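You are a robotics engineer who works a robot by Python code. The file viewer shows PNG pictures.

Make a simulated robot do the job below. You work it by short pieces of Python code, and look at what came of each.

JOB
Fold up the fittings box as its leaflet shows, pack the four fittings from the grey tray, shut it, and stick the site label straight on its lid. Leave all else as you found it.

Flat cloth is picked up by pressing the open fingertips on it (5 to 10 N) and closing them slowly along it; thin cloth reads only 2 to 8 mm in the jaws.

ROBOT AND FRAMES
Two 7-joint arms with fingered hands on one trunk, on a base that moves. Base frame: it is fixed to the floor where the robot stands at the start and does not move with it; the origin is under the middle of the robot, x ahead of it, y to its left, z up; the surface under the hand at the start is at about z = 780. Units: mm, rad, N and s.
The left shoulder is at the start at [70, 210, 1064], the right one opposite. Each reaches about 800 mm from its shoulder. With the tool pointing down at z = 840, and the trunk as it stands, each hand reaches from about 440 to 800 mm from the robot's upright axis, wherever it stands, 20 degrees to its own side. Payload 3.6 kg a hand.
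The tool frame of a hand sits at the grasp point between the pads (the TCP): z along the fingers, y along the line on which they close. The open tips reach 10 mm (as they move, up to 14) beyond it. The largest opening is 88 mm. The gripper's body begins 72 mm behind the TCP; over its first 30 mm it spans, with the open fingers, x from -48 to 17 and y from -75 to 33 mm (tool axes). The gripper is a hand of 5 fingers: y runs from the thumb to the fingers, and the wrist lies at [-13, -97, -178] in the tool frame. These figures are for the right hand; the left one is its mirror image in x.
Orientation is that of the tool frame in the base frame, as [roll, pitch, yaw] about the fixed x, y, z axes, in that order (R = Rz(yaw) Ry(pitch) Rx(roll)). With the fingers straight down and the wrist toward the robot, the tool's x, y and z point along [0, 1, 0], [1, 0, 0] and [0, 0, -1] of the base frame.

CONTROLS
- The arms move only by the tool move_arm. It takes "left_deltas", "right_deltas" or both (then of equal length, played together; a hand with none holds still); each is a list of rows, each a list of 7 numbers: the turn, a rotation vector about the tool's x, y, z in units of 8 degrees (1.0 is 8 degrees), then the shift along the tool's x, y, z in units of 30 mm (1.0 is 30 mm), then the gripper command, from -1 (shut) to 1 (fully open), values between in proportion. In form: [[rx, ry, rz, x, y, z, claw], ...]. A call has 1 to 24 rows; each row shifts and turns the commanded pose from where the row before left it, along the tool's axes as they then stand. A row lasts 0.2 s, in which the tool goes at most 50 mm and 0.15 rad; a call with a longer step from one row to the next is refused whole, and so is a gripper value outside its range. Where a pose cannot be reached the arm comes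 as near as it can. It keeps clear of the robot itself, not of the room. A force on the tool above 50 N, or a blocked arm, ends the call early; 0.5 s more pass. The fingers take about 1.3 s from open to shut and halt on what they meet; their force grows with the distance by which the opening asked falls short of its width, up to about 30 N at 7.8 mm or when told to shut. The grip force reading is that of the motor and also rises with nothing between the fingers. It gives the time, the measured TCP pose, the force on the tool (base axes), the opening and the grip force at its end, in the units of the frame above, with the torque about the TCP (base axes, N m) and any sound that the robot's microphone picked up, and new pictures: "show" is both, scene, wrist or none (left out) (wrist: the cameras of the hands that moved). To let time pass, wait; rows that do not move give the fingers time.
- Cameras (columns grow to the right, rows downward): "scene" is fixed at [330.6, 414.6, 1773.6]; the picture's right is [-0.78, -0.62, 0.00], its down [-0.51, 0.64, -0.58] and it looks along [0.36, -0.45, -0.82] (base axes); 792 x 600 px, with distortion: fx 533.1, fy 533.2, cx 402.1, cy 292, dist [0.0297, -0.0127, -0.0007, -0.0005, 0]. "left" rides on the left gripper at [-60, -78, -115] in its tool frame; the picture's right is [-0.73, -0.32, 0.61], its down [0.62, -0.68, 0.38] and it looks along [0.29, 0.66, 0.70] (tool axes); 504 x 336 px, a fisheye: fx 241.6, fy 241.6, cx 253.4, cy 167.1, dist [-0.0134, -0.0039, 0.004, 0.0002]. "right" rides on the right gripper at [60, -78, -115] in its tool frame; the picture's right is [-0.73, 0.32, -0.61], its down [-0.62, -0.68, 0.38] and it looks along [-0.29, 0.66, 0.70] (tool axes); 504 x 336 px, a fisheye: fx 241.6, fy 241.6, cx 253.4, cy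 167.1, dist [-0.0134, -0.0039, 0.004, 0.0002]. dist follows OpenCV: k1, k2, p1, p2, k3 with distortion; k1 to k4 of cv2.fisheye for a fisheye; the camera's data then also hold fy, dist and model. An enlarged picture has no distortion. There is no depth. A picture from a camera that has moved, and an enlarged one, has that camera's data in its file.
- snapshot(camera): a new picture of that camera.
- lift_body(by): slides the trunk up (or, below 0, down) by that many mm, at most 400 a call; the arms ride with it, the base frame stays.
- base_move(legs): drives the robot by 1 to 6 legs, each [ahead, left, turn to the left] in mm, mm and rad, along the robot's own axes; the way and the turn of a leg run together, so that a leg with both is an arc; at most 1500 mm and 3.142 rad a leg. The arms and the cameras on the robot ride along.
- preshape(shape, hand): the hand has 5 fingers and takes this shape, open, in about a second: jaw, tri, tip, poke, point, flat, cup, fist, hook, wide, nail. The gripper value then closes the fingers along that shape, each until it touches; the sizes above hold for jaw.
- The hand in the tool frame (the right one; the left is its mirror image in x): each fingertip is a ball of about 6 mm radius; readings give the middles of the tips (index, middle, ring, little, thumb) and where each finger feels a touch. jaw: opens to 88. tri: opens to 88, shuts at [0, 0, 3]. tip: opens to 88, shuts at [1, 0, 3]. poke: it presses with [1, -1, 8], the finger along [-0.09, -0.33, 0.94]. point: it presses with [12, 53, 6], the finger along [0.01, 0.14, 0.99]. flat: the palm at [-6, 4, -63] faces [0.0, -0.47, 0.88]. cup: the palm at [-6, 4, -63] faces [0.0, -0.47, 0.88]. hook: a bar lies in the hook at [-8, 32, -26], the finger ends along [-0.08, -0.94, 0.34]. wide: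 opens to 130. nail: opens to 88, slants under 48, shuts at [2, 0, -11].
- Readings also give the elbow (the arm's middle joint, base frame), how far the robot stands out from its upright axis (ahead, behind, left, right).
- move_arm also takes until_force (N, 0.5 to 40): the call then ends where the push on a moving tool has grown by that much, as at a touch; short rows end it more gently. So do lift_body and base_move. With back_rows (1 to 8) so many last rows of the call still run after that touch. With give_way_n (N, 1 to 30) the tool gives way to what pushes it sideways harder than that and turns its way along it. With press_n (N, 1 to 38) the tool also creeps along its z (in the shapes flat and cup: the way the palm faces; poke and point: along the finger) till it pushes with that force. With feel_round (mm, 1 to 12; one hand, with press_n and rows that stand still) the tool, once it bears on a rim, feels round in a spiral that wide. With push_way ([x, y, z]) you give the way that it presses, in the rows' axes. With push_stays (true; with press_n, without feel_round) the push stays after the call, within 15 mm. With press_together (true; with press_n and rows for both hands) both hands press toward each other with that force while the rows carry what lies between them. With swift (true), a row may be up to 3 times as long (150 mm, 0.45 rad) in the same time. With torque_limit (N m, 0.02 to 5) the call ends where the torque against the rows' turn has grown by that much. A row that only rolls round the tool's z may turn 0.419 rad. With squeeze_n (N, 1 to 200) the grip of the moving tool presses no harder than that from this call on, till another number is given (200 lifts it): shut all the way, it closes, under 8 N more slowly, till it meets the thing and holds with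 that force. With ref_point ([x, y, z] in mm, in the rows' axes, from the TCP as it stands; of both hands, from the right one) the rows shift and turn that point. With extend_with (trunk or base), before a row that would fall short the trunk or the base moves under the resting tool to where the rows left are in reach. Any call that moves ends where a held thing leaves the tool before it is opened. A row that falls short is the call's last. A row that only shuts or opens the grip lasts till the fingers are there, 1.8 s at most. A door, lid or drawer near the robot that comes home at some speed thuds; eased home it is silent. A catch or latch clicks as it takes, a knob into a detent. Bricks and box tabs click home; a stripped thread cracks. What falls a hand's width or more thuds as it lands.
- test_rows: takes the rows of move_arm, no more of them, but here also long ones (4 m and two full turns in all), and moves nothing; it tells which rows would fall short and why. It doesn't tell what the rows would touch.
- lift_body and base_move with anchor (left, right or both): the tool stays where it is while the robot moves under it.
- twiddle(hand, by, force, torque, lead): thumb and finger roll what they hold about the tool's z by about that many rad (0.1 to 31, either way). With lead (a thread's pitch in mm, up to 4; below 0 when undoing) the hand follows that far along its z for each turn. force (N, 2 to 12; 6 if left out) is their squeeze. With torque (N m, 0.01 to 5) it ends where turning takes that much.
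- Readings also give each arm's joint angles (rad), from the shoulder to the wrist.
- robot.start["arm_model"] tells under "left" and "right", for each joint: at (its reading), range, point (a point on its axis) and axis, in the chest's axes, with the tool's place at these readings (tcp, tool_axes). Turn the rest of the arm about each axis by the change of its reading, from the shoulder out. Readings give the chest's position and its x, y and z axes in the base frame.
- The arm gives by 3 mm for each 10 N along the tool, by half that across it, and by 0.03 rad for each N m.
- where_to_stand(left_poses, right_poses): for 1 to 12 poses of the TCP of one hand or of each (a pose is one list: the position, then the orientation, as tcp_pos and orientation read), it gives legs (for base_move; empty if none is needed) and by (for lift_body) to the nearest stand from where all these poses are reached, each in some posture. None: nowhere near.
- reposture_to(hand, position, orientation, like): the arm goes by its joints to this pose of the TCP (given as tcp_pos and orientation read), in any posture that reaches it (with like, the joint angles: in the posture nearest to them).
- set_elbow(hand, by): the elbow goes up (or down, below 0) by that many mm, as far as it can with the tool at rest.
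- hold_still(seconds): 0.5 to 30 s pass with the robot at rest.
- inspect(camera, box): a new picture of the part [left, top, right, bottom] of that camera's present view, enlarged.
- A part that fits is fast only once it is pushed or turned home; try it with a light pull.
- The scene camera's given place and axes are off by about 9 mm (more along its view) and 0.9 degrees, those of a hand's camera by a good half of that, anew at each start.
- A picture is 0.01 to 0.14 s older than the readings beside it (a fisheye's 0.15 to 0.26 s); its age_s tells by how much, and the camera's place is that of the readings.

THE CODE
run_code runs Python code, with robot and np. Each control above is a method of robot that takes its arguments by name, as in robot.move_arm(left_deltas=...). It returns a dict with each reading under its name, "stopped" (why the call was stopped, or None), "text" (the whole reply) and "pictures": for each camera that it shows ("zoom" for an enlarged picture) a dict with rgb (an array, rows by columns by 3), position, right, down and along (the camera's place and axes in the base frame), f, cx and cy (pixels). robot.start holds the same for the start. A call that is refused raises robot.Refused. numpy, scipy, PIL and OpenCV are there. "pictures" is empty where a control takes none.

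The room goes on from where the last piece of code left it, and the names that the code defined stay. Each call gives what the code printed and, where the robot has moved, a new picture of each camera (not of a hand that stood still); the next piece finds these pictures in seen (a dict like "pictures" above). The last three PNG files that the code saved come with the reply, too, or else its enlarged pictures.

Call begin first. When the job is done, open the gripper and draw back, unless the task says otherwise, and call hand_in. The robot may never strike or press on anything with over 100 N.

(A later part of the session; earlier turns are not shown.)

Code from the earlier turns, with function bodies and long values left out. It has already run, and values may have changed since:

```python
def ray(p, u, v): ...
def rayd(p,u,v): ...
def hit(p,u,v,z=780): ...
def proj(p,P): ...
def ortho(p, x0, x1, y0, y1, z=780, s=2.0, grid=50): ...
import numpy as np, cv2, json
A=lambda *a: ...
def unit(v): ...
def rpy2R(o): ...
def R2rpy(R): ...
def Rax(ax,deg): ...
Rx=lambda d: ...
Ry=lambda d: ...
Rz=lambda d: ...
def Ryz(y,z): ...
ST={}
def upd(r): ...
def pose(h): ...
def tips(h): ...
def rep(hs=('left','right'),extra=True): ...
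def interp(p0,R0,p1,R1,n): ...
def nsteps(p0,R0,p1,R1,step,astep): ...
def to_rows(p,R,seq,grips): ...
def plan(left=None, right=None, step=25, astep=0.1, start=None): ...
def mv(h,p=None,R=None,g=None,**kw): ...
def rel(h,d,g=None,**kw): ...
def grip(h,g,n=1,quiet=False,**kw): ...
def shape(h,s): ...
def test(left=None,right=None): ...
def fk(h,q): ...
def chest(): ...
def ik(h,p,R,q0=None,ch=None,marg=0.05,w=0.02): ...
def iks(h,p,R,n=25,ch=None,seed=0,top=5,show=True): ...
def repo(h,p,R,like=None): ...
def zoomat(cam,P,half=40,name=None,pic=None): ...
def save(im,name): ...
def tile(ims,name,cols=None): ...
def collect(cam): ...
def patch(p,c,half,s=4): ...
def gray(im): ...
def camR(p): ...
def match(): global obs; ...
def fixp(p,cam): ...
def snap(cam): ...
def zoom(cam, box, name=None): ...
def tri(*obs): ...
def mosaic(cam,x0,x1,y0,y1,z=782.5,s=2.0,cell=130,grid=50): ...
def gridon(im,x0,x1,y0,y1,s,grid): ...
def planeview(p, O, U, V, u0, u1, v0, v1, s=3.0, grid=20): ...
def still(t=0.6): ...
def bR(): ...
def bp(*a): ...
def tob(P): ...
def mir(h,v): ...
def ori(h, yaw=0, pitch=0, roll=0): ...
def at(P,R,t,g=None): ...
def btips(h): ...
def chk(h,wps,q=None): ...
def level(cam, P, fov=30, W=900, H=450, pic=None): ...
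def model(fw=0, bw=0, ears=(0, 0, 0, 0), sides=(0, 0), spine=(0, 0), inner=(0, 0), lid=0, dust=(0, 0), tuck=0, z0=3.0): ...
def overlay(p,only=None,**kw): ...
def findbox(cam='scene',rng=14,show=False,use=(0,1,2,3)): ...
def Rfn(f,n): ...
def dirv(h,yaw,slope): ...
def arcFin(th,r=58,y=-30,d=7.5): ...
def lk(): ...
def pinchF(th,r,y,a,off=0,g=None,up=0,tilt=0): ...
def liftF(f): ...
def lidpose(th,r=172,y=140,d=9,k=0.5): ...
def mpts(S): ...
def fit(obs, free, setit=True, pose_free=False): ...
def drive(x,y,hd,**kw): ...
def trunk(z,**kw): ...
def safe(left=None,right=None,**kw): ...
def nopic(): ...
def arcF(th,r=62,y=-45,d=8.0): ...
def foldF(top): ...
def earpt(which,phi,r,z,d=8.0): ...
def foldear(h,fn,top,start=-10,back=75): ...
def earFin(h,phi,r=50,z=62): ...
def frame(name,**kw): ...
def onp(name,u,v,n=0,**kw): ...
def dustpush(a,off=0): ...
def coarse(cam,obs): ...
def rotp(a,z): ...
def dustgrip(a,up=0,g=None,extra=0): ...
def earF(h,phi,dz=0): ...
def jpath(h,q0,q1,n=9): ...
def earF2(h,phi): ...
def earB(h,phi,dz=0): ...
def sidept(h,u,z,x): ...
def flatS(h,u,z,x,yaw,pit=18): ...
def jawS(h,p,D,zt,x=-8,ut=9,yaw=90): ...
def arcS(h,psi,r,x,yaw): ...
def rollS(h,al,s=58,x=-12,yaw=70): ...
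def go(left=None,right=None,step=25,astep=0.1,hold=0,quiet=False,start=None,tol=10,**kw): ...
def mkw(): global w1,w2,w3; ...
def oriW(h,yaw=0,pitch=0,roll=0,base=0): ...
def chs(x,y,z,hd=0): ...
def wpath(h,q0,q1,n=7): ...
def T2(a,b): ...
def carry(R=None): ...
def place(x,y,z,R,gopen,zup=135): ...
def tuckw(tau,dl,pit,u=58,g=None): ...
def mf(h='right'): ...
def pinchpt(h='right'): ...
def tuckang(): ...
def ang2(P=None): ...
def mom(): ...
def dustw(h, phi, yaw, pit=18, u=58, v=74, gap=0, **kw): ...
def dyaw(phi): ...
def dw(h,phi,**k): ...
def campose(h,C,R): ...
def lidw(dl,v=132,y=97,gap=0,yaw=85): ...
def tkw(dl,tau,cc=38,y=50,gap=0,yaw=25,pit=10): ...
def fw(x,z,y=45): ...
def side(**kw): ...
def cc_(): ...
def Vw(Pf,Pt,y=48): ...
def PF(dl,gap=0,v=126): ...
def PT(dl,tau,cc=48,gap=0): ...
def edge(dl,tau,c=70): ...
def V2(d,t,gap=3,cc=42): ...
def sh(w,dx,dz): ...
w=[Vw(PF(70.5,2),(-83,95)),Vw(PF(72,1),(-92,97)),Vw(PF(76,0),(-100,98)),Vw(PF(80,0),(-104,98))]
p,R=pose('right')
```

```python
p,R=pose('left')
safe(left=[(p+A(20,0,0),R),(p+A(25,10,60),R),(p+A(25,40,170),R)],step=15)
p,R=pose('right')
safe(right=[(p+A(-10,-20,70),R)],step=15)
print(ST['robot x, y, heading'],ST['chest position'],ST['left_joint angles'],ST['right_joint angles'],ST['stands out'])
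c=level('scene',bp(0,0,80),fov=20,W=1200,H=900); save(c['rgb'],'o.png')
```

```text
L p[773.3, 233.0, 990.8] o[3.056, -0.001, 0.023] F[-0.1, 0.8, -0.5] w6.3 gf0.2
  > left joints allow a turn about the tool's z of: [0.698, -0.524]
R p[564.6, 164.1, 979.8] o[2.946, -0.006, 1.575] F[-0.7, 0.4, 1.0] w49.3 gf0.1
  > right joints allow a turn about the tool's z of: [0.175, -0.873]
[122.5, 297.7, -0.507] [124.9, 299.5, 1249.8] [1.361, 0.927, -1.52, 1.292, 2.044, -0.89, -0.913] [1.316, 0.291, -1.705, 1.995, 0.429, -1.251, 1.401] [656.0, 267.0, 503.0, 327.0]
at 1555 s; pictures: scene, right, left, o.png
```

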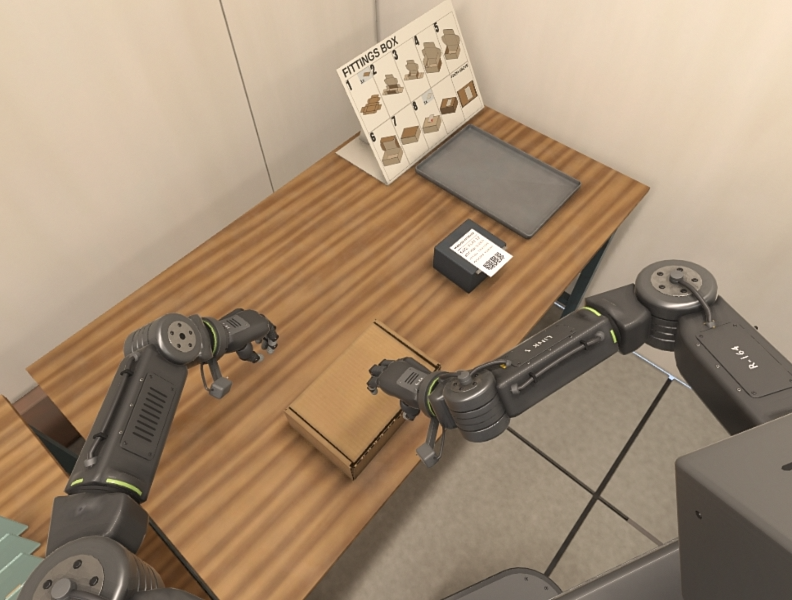

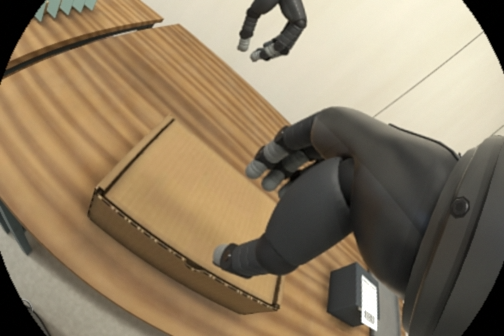

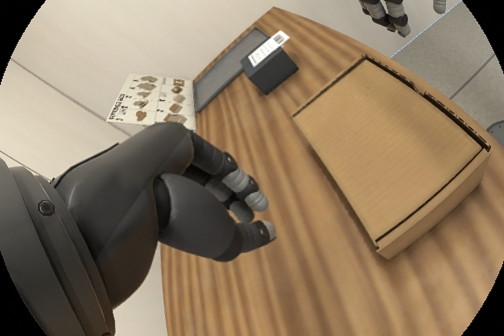

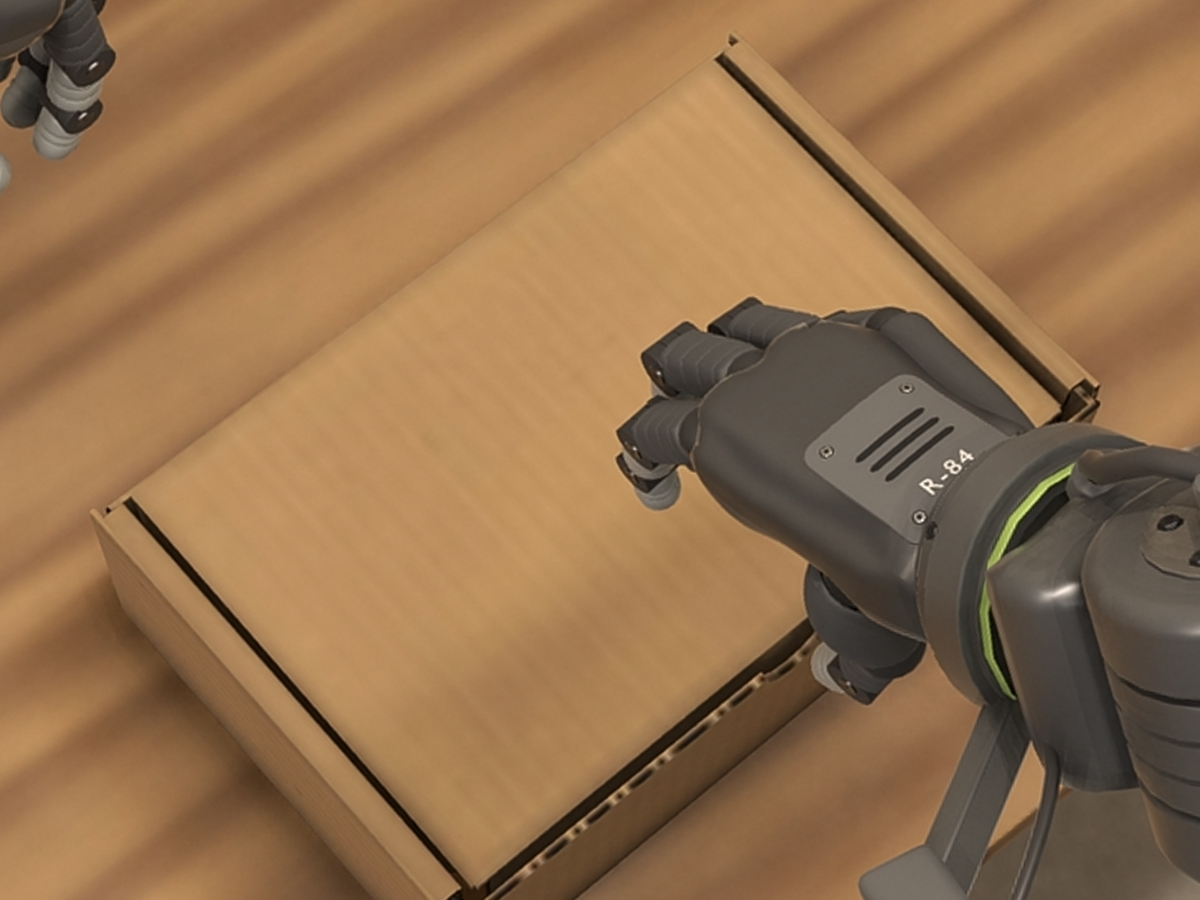

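```python
z=robot.inspect(camera='scene',box=[410,70,490,140])['pictures']['zoom']; 
z2=robot.inspect(camera='scene',box=[425,210,520,300])['pictures']['zoom']
print(z['rgb'].shape,z2['rgb'].shape)
from PIL import Image
Image.fromarray(z['rgb']).resize((1120,980),Image.LANCZOS).save('a.png'); Image.fromarray(z2['rgb']).resize((1000,948),Image.LANCZOS).save('b.png')
c=level('left',A(690,-265,840),fov=25,W=1000,H=800); save(c['rgb'],'c.png')
```

```text
(600, 792, 3) (600, 792, 3)
at 1555 s; pictures: a.png, b.png, c.png
```

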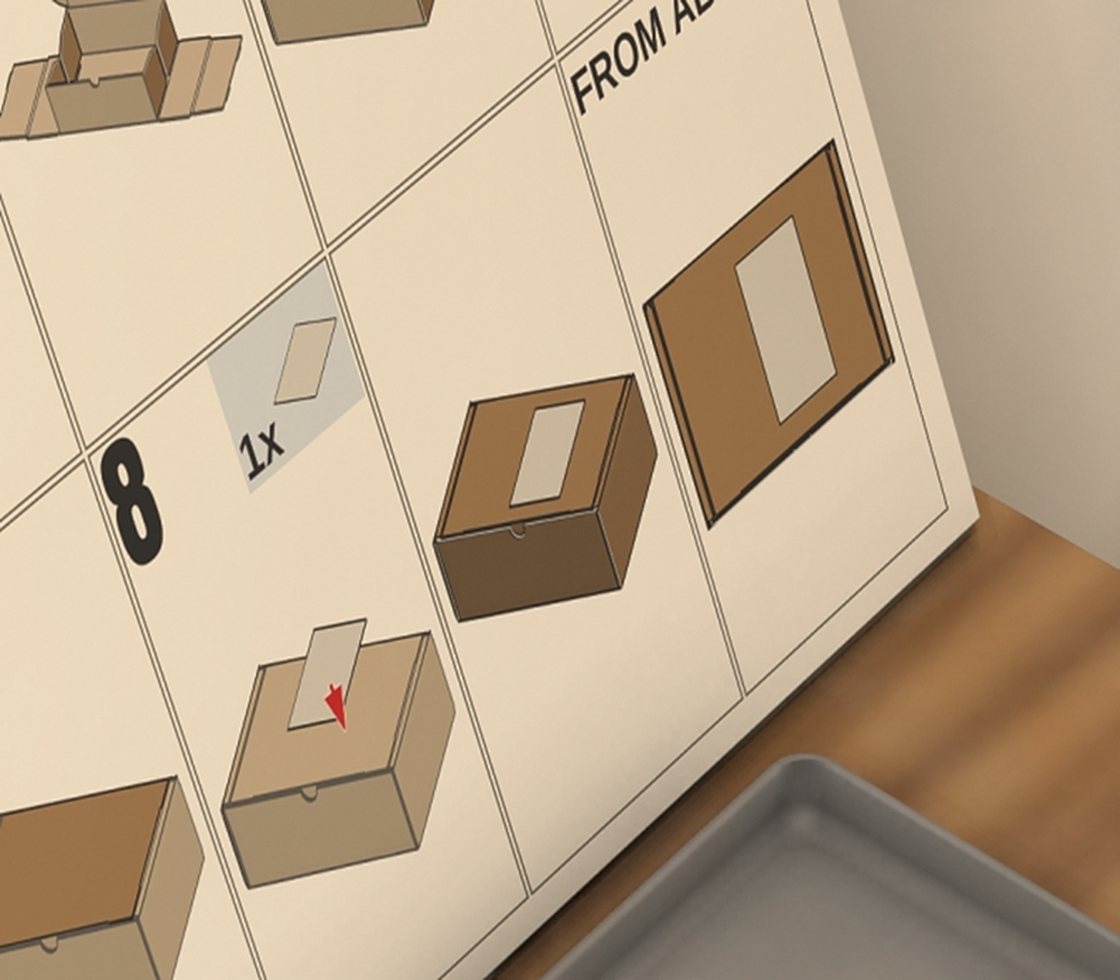

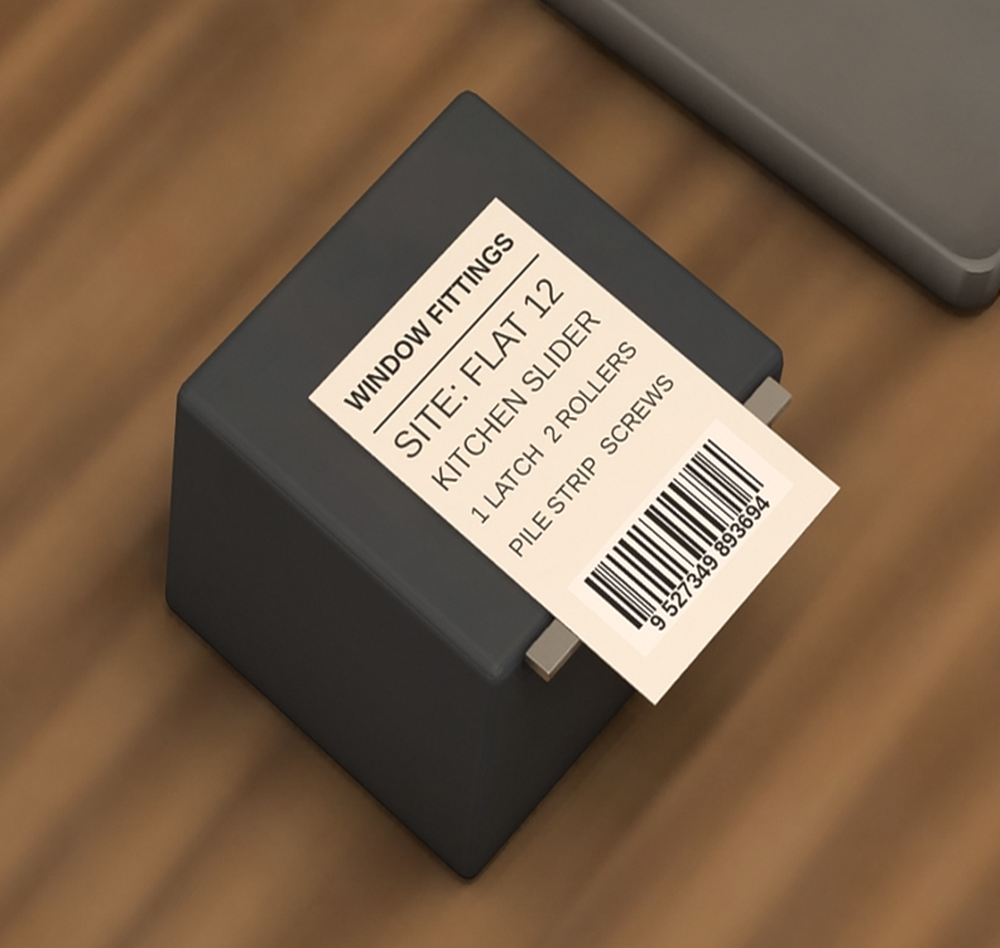

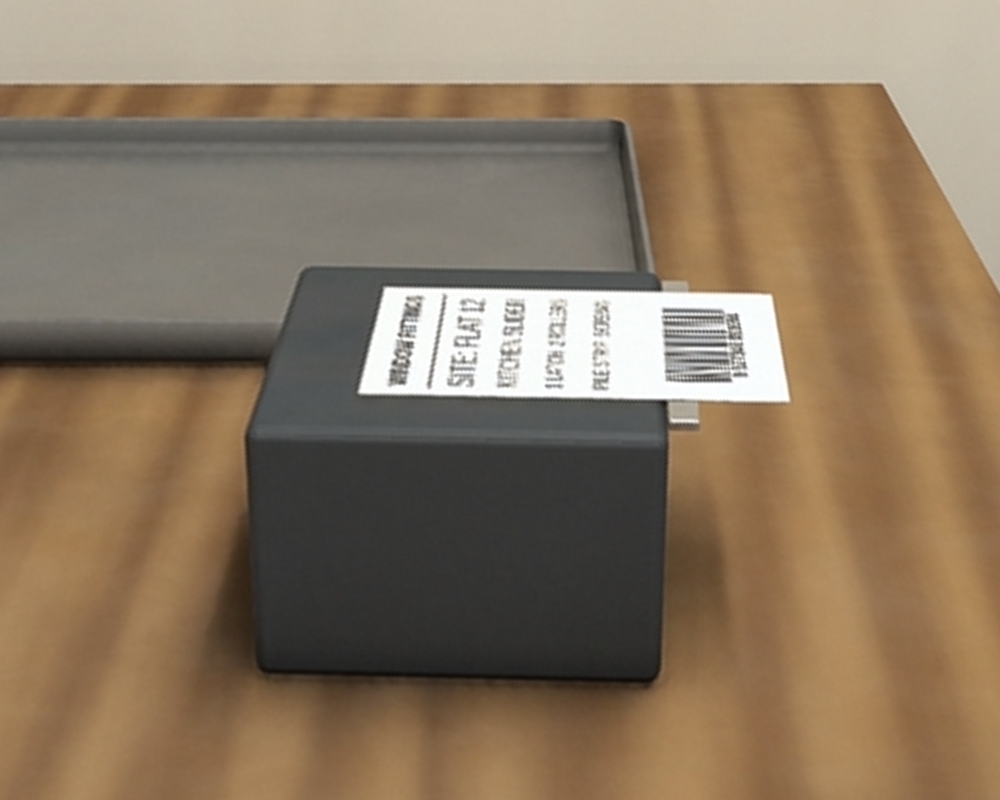

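```python
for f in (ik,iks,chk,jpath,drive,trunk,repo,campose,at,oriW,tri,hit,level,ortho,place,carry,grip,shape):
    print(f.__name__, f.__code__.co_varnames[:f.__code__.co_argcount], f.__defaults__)
def Rzd(a):
    a=np.radians(a); return np.array([[np.cos(a),-np.sin(a),0],[np.sin(a),np.cos(a),0],[0,0,1]])
q0=[1.4,0.9,-1.7,1.7,1.0,-0.8,0.6]
print(oriW('right',4,72,0).round(2))
Rp=oriW('right',0,72,0)
for (x,y,hd,z) in [(-10,-90,0,1100),(-10,-90,0,1200),(-50,-60,0,1100),(0,50,-29,1100),(0,0,-29,1200),(50,-50,-29,1150),(50,-100,-29,1150)]:
    print((x,y,hd,z), ik('right',A(620,-260,857),Rp,q0,ch=(A(x,y,z),Rzd(hd))))
Rq=ori('right',0,62)
for (x,y,hd,z) in [(122,298,-29,1250),(122,298,-29,1150),(100,298,-29,1200),(80,250,-20,1200)]:
    print((x,y,hd,z), ik('right',bp(-35,-19,128),Rq,q0,ch=(A(x,y,z),Rzd(hd))), ik('left',bp(45,-19,92),ori('left',90,15),ST['left_joint angles'],ch=(A(x,y,z),Rzd(hd))))
print([ (j['range']) for j in robot.start['arm_model']['right']['joints']] if 'joints' in robot.start['arm_model']['right'] else robot.start['arm_model']['right'].keys())
```

```text
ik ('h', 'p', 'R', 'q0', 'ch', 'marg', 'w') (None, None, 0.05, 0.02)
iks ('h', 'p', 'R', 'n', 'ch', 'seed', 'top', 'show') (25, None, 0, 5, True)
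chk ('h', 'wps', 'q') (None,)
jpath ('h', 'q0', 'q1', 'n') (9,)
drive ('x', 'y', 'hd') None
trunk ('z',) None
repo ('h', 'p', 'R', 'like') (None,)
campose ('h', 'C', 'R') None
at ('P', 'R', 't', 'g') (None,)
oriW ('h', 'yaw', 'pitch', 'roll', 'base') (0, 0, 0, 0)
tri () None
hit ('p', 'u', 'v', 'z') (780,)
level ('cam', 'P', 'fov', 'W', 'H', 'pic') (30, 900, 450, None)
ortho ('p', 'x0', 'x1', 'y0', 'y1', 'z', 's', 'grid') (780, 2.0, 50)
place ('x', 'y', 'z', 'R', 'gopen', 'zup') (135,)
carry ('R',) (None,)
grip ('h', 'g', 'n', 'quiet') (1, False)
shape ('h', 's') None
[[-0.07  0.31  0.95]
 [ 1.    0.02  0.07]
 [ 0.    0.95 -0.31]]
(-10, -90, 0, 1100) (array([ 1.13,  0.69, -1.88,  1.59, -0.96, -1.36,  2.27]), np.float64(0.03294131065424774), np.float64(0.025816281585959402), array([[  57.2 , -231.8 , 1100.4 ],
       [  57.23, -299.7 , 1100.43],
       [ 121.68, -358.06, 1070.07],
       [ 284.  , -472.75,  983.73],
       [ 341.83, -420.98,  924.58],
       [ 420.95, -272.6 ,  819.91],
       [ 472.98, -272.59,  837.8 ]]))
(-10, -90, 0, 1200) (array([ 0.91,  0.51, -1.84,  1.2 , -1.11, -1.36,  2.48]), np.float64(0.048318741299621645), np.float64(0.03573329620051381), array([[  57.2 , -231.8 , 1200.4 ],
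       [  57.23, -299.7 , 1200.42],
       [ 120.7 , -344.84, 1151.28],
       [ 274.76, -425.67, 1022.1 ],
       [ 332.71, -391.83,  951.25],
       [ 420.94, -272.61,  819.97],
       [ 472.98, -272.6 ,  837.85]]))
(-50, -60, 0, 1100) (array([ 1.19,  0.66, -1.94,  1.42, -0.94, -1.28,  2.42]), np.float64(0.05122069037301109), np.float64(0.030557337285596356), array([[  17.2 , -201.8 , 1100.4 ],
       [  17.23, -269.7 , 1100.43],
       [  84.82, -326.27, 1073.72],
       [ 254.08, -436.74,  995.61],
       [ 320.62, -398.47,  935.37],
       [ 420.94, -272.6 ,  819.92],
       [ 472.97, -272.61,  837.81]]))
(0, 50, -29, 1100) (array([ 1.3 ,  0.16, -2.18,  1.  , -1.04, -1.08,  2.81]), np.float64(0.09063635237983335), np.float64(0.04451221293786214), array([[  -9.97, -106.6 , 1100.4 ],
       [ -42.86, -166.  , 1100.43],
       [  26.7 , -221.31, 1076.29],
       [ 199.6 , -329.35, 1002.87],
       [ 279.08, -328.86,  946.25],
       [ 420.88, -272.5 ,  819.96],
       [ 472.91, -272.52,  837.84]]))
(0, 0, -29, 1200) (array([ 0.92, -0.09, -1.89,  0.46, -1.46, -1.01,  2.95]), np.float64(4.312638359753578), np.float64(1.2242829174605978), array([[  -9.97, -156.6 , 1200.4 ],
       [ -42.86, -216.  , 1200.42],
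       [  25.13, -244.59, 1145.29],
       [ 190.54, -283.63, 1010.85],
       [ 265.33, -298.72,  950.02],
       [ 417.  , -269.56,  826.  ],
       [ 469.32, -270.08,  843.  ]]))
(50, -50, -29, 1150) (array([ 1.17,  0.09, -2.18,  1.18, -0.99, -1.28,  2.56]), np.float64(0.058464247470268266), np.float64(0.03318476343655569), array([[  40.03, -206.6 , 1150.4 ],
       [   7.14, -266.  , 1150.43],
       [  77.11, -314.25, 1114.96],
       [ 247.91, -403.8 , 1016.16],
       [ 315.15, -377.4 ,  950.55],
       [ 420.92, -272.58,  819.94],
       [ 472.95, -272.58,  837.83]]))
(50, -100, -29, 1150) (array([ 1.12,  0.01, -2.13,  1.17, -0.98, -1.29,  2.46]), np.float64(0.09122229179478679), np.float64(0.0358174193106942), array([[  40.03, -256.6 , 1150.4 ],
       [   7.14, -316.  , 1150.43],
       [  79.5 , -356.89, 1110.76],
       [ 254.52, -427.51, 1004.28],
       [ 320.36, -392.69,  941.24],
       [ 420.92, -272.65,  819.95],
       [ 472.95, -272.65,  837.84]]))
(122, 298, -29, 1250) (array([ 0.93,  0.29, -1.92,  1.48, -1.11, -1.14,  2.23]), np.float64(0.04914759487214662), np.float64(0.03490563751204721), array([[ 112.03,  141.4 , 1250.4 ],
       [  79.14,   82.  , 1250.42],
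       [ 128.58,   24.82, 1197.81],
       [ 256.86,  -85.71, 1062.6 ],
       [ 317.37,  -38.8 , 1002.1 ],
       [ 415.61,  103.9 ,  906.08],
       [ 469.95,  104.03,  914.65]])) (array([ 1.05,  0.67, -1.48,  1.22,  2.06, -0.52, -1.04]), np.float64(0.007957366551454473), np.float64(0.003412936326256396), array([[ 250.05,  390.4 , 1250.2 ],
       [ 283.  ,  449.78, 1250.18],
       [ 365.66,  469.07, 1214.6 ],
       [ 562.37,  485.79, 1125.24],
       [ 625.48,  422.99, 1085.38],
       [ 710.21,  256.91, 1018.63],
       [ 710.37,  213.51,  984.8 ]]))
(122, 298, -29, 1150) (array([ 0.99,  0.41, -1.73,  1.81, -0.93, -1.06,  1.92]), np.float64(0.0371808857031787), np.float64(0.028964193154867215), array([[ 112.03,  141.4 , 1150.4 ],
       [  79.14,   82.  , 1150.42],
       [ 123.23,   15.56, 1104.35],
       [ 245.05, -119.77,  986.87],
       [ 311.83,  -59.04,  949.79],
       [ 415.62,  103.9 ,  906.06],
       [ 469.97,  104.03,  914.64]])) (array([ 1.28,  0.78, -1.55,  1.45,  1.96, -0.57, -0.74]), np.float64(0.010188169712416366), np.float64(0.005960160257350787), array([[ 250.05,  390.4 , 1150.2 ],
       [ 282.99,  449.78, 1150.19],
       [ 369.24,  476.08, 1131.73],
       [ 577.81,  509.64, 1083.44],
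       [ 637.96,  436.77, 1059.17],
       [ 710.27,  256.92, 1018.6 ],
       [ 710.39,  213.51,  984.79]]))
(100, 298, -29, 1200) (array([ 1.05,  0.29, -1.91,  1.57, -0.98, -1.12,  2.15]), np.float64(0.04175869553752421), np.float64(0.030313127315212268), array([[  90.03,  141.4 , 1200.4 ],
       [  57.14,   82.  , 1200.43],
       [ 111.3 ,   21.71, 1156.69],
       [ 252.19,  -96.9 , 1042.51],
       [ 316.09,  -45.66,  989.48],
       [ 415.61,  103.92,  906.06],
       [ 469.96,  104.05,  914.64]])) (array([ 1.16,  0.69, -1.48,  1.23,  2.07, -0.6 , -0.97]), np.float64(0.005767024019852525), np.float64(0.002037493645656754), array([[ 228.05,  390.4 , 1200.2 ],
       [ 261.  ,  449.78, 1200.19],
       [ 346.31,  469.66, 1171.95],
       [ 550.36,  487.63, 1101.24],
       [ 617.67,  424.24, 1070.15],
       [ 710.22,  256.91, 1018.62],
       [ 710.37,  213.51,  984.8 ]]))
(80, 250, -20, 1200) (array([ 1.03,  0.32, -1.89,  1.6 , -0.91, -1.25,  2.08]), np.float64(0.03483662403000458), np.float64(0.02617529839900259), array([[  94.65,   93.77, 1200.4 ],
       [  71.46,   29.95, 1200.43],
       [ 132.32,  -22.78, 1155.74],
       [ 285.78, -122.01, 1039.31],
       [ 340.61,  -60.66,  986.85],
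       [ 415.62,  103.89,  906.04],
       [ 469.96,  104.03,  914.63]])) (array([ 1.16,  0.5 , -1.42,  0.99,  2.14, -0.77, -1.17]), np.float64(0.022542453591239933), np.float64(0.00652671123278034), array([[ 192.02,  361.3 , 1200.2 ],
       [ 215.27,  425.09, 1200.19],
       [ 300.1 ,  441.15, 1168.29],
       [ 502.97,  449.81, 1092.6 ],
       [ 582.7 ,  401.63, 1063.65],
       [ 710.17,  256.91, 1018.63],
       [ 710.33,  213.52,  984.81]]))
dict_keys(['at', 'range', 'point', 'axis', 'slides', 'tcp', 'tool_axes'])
at 1555 s; pictures: none, as the robot has not moved
```

```python
p,R=pose('left')
safe(left=[(A(690,270,1050),ori('left',70,15))],step=25)
safe(right=[(A(580,130,1020),ori('right',0,40)),(A(610,110,1030),ori('right',0,65))],step=25,astep=0.08)
print(ST['left_joint angles'],ST['right_joint angles'],ST['stands out'])
shape('right','tip')
print(tips('right'))
```

```text
L p[690.5, 271.7, 1051.9] o[2.874, -0.002, 0.345] F[-0.4, 0.6, 0.3] w6.3 gf0.0
  > left joints allow a turn about the tool's z of: [2.094, 0.0]
R p[608.5, 109.8, 1030.8] o[2.006, 0.007, 1.574] F[0.3, -0.3, -0.9] w49.3 gf0.1
  > right joints allow a turn about the tool's z of: [1.396, -2.443]
[1.456, 1.361, -1.614, 2.005, 1.581, -0.531, -0.127] [1.058, 0.454, -1.785, 1.894, -0.955, -1.138, 1.937] [554.0, 267.0, 571.0, 381.0]
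[[ 630.4   109.63 1074.14]
 [ 572.94  101.45 1045.  ]
 [ 567.18   88.54 1043.58]
 [ 562.     78.54 1045.3 ]
 [ 587.66  109.35  984.83]]
at 1560 s; pictures: scene, right, left
```

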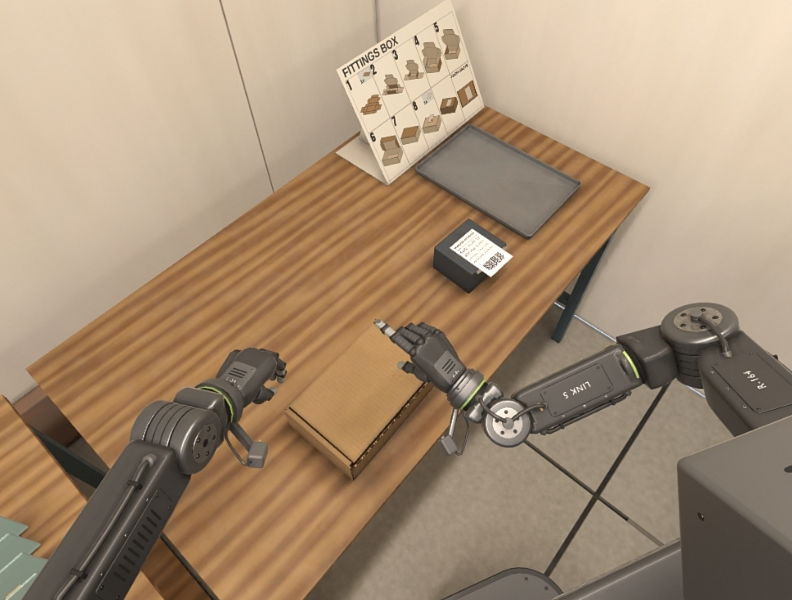

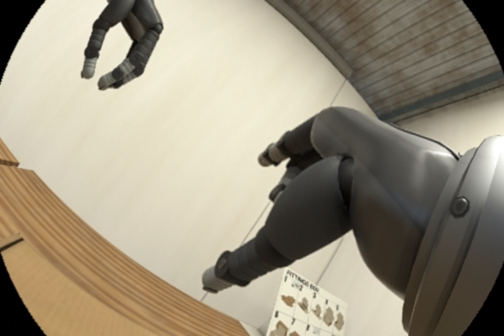

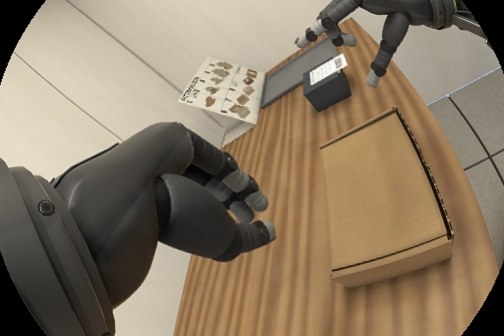

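```python
ims=[]
for s in ('tip','tri'):
    shape('right',s); grip('right',-0.85,2)
    p,R=pose('right'); print(s, ((tips('right')-p)@R).round(1))
    c=level('left',p+R@A(0,-10,-45),fov=42,W=940,H=800); 
    im=c['rgb'].copy()
    import cv2
    for y in range(-80,61,20):
        for z in range(-120,21,20):
            u=proj(c,p+R@A(0,y,z)); cv2.circle(im,(int(u[0]),int(u[1])),3,(255,0,0) if (y==0 or z==0) else (0,255,255),-1)
    ims.append(im)
tile(ims,'o.png')
```

```text
R p[608.5, 109.5, 1031.1] o[2.006, 0.007, 1.574] F[-0.1, -0.4, -0.1] w6.6 gf0.1
  > left_mean force: [0.02, 0.06, -0.03]
  > right_mean force: [0.06, -0.07, -0.06]
  > right joints allow a turn about the tool's z of: [1.396, -2.443]
tip [[  0.9   9.6   3.6]
 [ -6.8  -2.3 -39.6]
 [-21.4  -6.1 -45.5]
 [-32.2  -6.9 -52.1]
 [  0.2  -9.8   2.1]]
Traceback (most recent call last):
  File "code213", line 11, in <module>
    u=proj(c,p+R@A(0,y,z)); cv2.circle(im,(int(u[0]),int(u[1])),3,(255,0,0) if (y==0 or z==0) else (0,255,255),-1)
                                           ~~~^^^^^^
TypeError: only length-1 arrays can be converted to Python scalars
at 1564 s; pictures: scene, right, 2249_zoom.png
```

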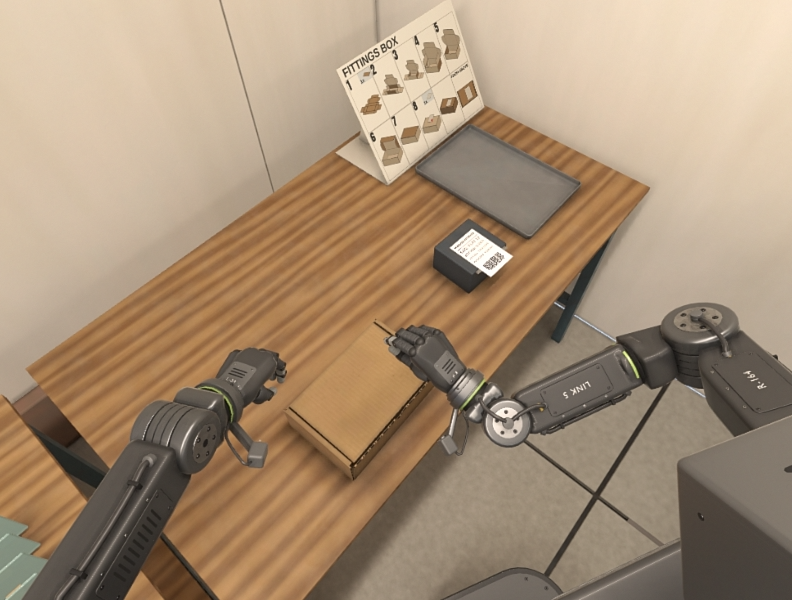

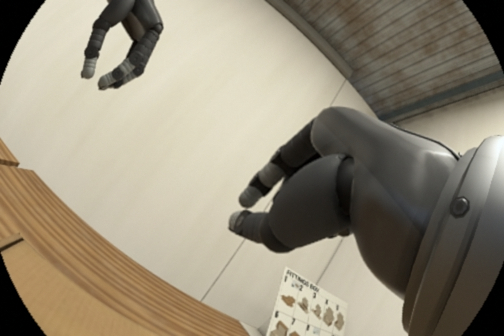

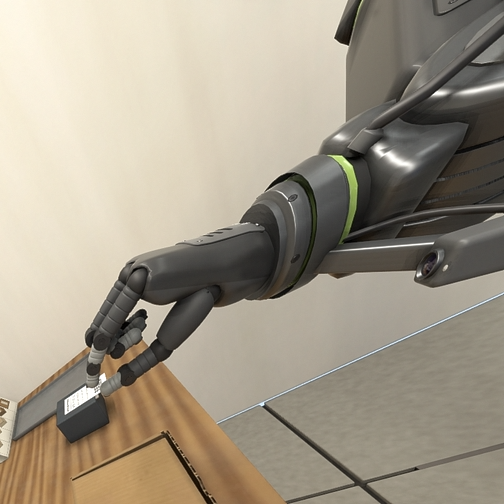

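```python
def pj(c,P): return np.asarray(proj(c,P)).reshape(-1)[:2]
ims=[]
for s in ('tip','tri'):
    if s=='tri': shape('right',s); grip('right',-0.85,2)
    p,R=pose('right'); print(s, ((tips('right')-p)@R).round(1))
    c=level('left',p+R@A(0,-10,-45),fov=42,W=940,H=800); 
    im=c['rgb'].copy()
    for y in range(-80,61,20):
        for z in range(-120,21,20):
            u=pj(c,p+R@A(0,y,z)); cv2.circle(im,(int(u[0]),int(u[1])),3,(255,0,0) if (y==0 or z==0) else (0,255,255),-1)
    ims.append(im)
tile(ims,'o.png')
```

```text
tip [[  0.9   9.6   3.6]
 [ -6.8  -2.3 -39.6]
 [-21.4  -6.1 -45.5]
 [-32.2  -6.9 -52.1]
 [  0.2  -9.8   2.1]]
R p[608.5, 109.5, 1031.1] o[2.006, 0.007, 1.574] F[-0.3, -0.4, -0.3] w7.4 gf0.1
  > left_mean force: [0.1, -0.09, -0.07]
  > right_mean force: [0.09, -0.01, -0.07]
  > right joints allow a turn about the tool's z of: [1.396, -2.443]
tri [[  8.1   9.5   3. ]
 [ -8.4   8.6   3. ]
 [-19.9  -5.9 -47.2]
 [-32.2  -6.9 -52.1]
 [  0.7  -9.4   2.3]]
at 1567 s; pictures: scene, o.png
```

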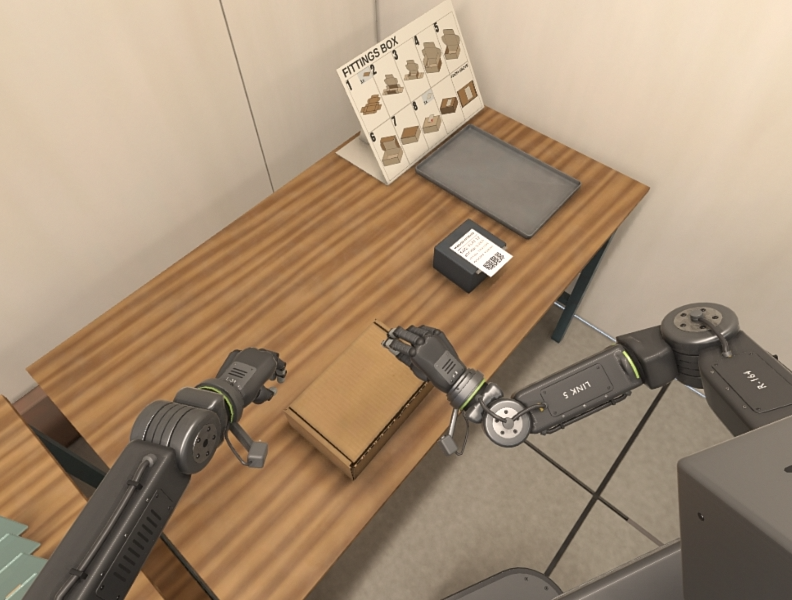

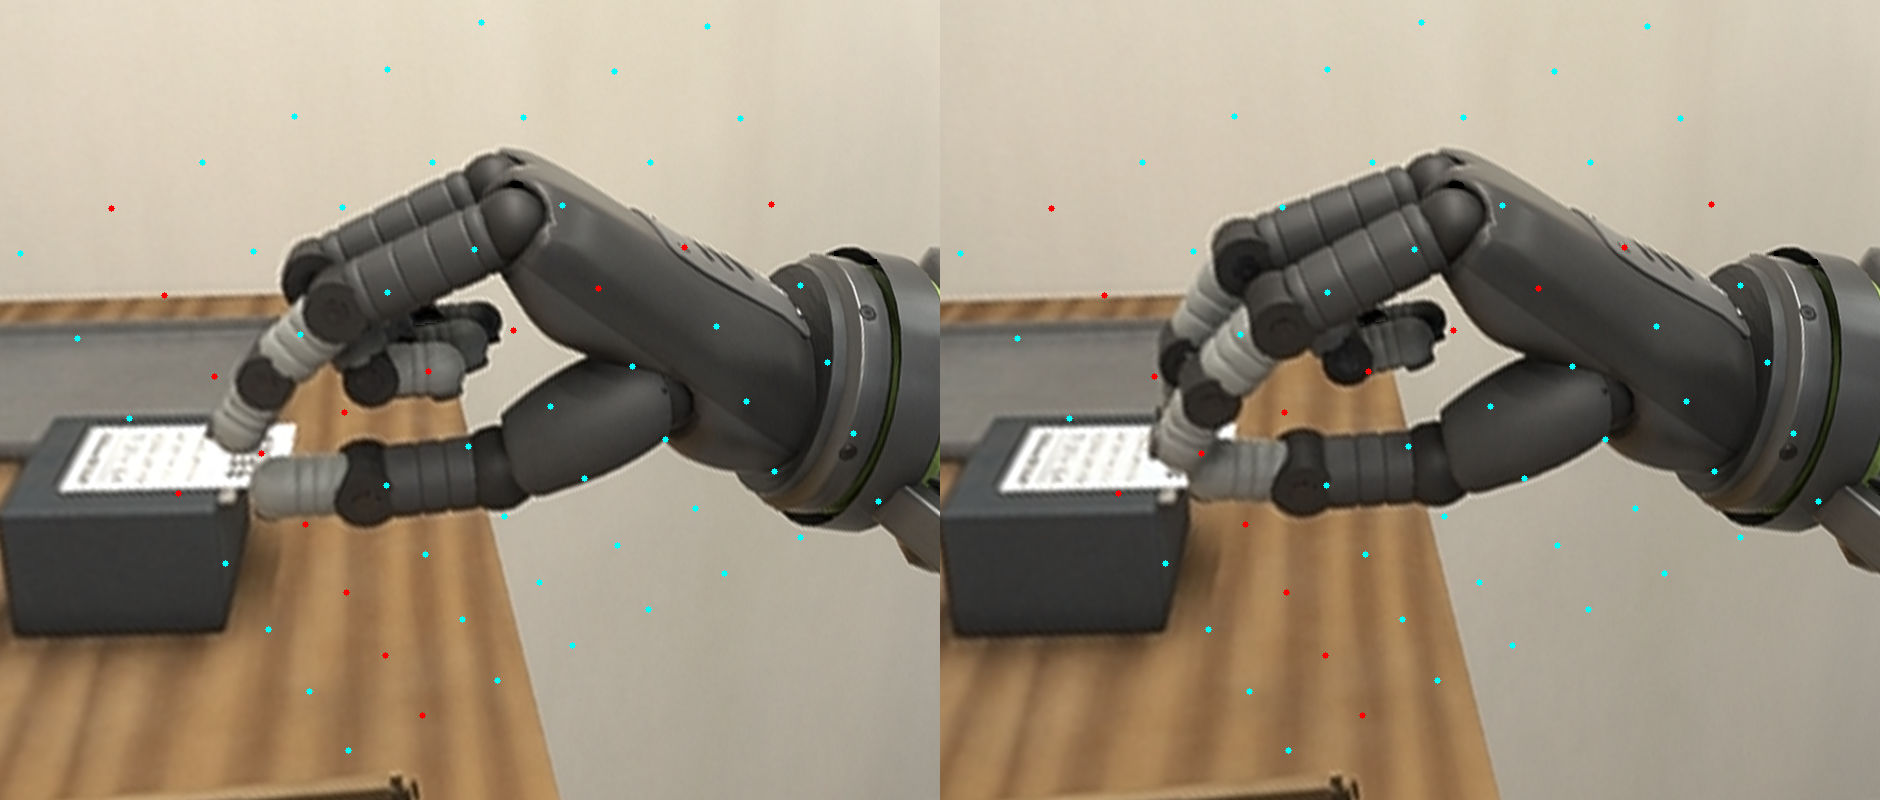

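```python
grip('right',-0.3,2)
drive(20,-70,-20); print(ST['robot x, y, heading'])
trunk(1150)
print(pose('right')[0],pose('left')[0],ST['chest position'])
print(ik('right',A(620,-260,857),oriW('right',-4,70),ST['right_joint angles'])[:3])
```

```text
R p[608.5, 109.5, 1031.1] o[2.006, 0.007, 1.574] F[-0.3, -0.1, -1.1] w30.7 gf0.1
  > left_mean force: [0.39, 0.33, -0.04]
  > right_mean force: [-0.05, 0.16, 0.15]
  > right joints allow a turn about the tool's z of: [1.396, -2.443]
base [17.6, -74.1, -0.342] None
[17.6, -74.1, -0.342]
chest [23.4, -72.0, 1151.0] None
[ 530.6 -179.1  930.6] [584.3  -5.5 950.7] [23.4, -72.0, 1151.0]
(array([ 0.98,  0.27, -1.79,  1.25, -1.11, -1.18,  2.3 ]), np.float64(0.02489300652043716), np.float64(0.007704987247780211))
at 1573 s; pictures: scene, right, left
```

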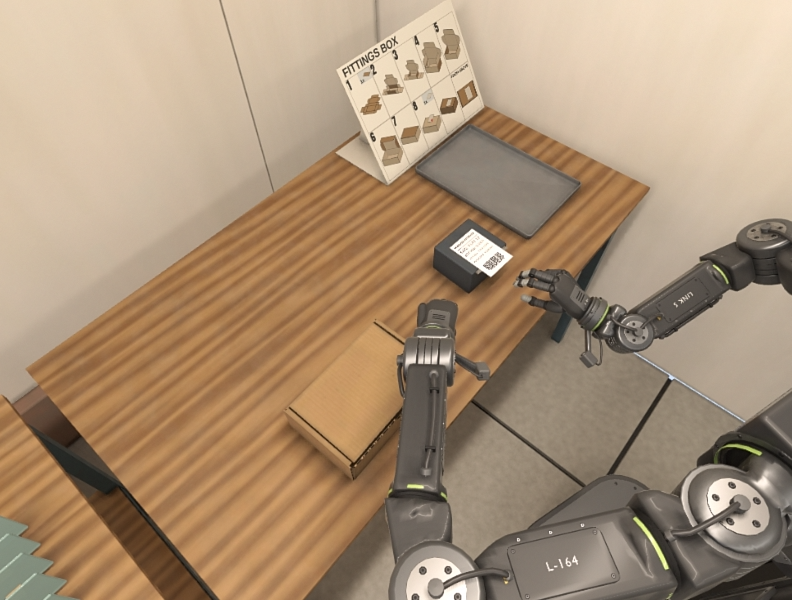

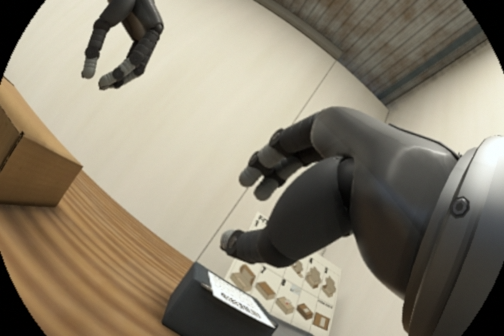

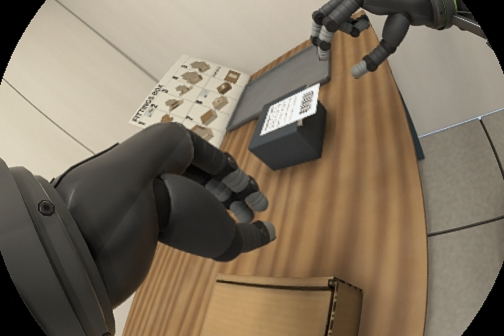

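```python
Rp=oriW('right',-4,70)
safe(right=[(A(545,-255,890),Rp)],step=20)
P0=A(668,-262,857)
c1=level('left',P0,fov=26,W=940,H=600); c2=level('right',P0,fov=36,W=940,H=600); c3=level('scene',P0,fov=9,W=940,H=700)
tile([c1['rgb'],c2['rgb']],'a.png'); save(c3['rgb'],'b.png')
```

```text
R p[544.4, -255.5, 890.2] o[1.921, -0.002, 1.502] F[1.1, 0.6, -0.6] w30.7 gf0.0
  > right joints allow a turn about the tool's z of: [1.571, -2.443]
at 1575 s; pictures: scene, right, a.png, b.png
```

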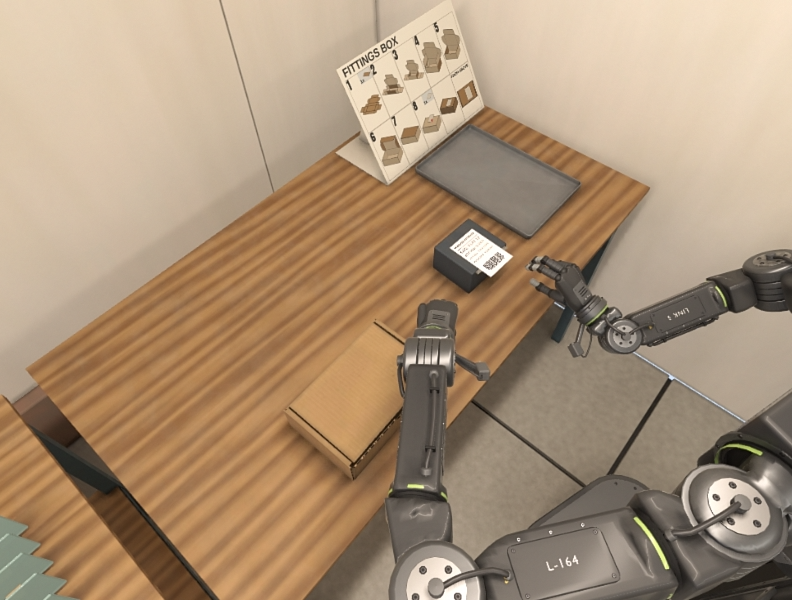

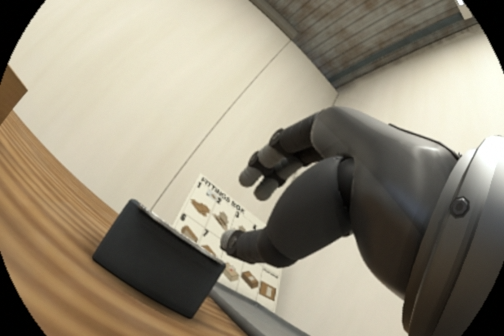

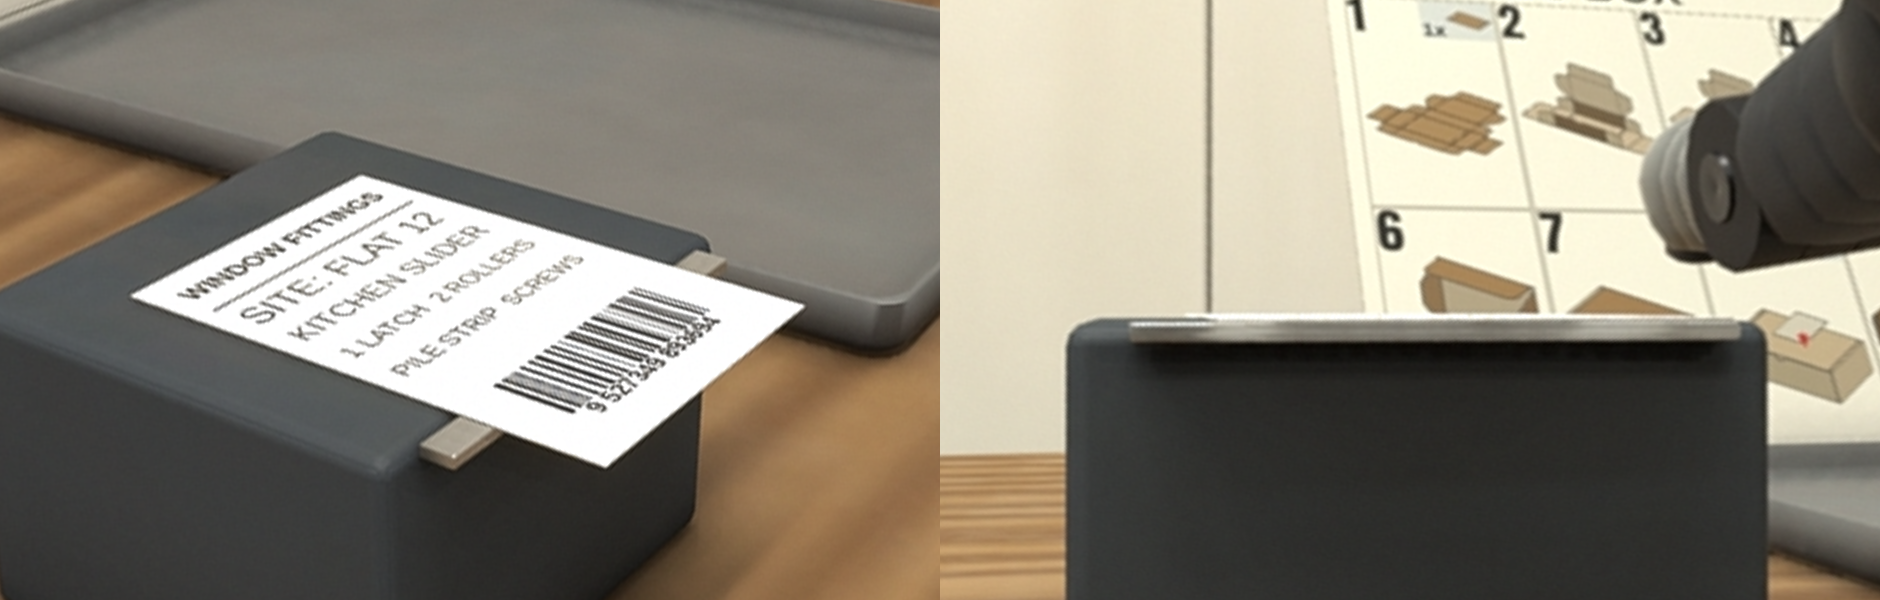

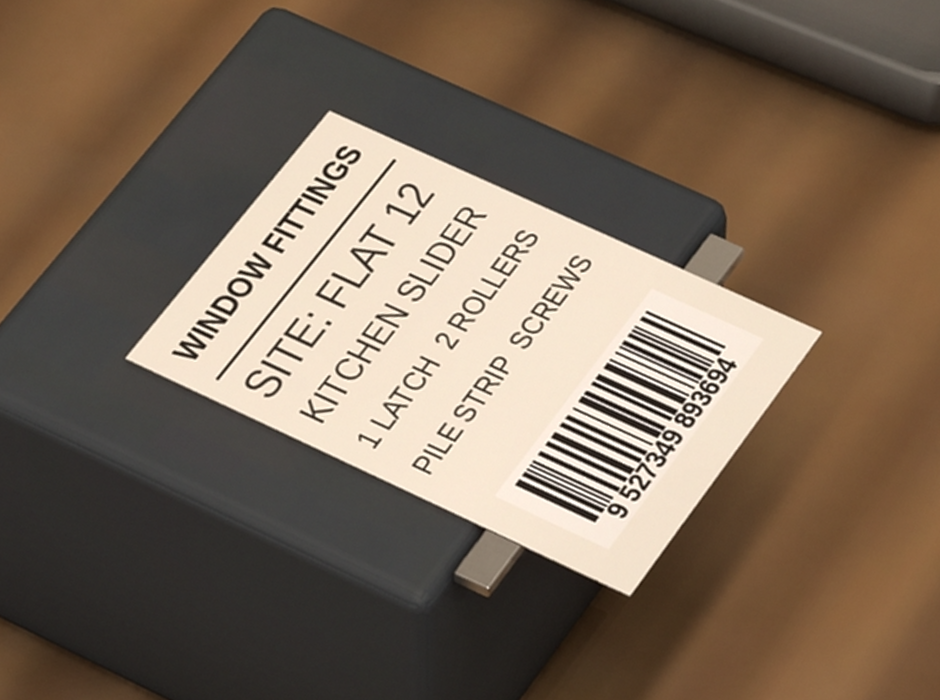

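```python
L={'FL':((131,296),(126,358)),'FR':((361,176),(330,111)),'NR':((805,306),(823,331)),'NL':((606,467),(630,596)),'barNL':((451,458),(488,587)),'barNR':((726,259),(744,248))}
for k,(a,b) in L.items():
    try: r=tri((c1,*a),(c3,*b))
    except Exception as e: r=e
    print(k,r, 'left@855',hit(c1,*a,855).round(1),'scene@855',hit(c3,*b,855).round(1))
print('right cam pos',c2['position'])
for nm,(u,v) in {'NL':(1187-940,314),'NR':(1733-940,318)}.items():
    print(nm, tri((c1,*L[nm][0]),(c2,u,v)))
```

```text
FL (array([ 728.19, -229.6 ,  856.66]), np.float64(0.8239334852878925)) left@855 [ 730.7 -231.3  855. ] scene@855 [ 728.5 -231.5  855. ]
FR (array([ 722.46, -306.07,  856.22]), np.float64(0.8501992183825219)) left@855 [ 724.6 -307.7  855. ] scene@855 [ 722.4 -307.6  855. ]
NR (array([ 609.17, -298.79,  854.61]), np.float64(0.9337285925014924)) left@855 [ 609.8 -297.8  855. ] scene@855 [ 608.2 -298.8  855. ]
NL (array([ 614.98, -221.71,  855.01]), np.float64(0.9698154768293639)) left@855 [ 615.8 -221.2  855. ] scene@855 [ 614.1 -222.2  855. ]
barNL (array([ 640.56, -211.78,  854.32]), np.float64(1.249107025568303)) left@855 [ 640.8 -209.9  855. ] scene@855 [ 639.4 -212.1  855. ]
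barNR (array([ 632.4 , -311.67,  854.34]), np.float64(1.0533505654795792)) left@855 [ 632.8 -309.9  855. ] scene@855 [ 631.2 -311.6  855. ]
right cam pos [ 414.4  -191.17  855.05]
NL (array([ 614.05, -216.3 ,  856.05]), np.float64(1.8748491288225748))
NR (array([ 609.79, -296.61,  854.62]), np.float64(0.9222045564301641))
at 1575 s; pictures: none, as the robot has not moved
```

```python
ax=A(np.cos(np.radians(-4)),np.sin(np.radians(-4)),0)
NE=A(612,-259.3,855.2); TP=A(0,0,2.8)
G=NE+13*ax
safe(right=[at(G-45*ax,Rp,TP),at(G,Rp,TP)],step=8,until_force=3)
still(0.5)
print(tips('right').round(1), mf('right'))
c1=level('left',G+A(15,0,0),fov=24,W=940,H=700); c2=level('right',G+A(15,0,0),fov=50,W=940,H=700)
tile([c1['rgb'],c2['rgb']],'a.png')
```

```text
R p[623.2, -259.6, 855.1] o[1.921, -0.002, 1.502] F[0.8, 0.2, -0.1] w30.7 gf0.1
  > right joints allow a turn about the tool's z of: [2.094, -2.269]
[[ 634.  -253.4  875.2]
 [ 632.9 -268.4  874.8]
 [ 575.2 -276.2  866.5]
 [ 569.4 -288.2  867.2]
 [ 616.8 -258.9  833.9]] [ 0.09 -0.18  0.32]
at 1581 s; pictures: scene, right, a.png
```

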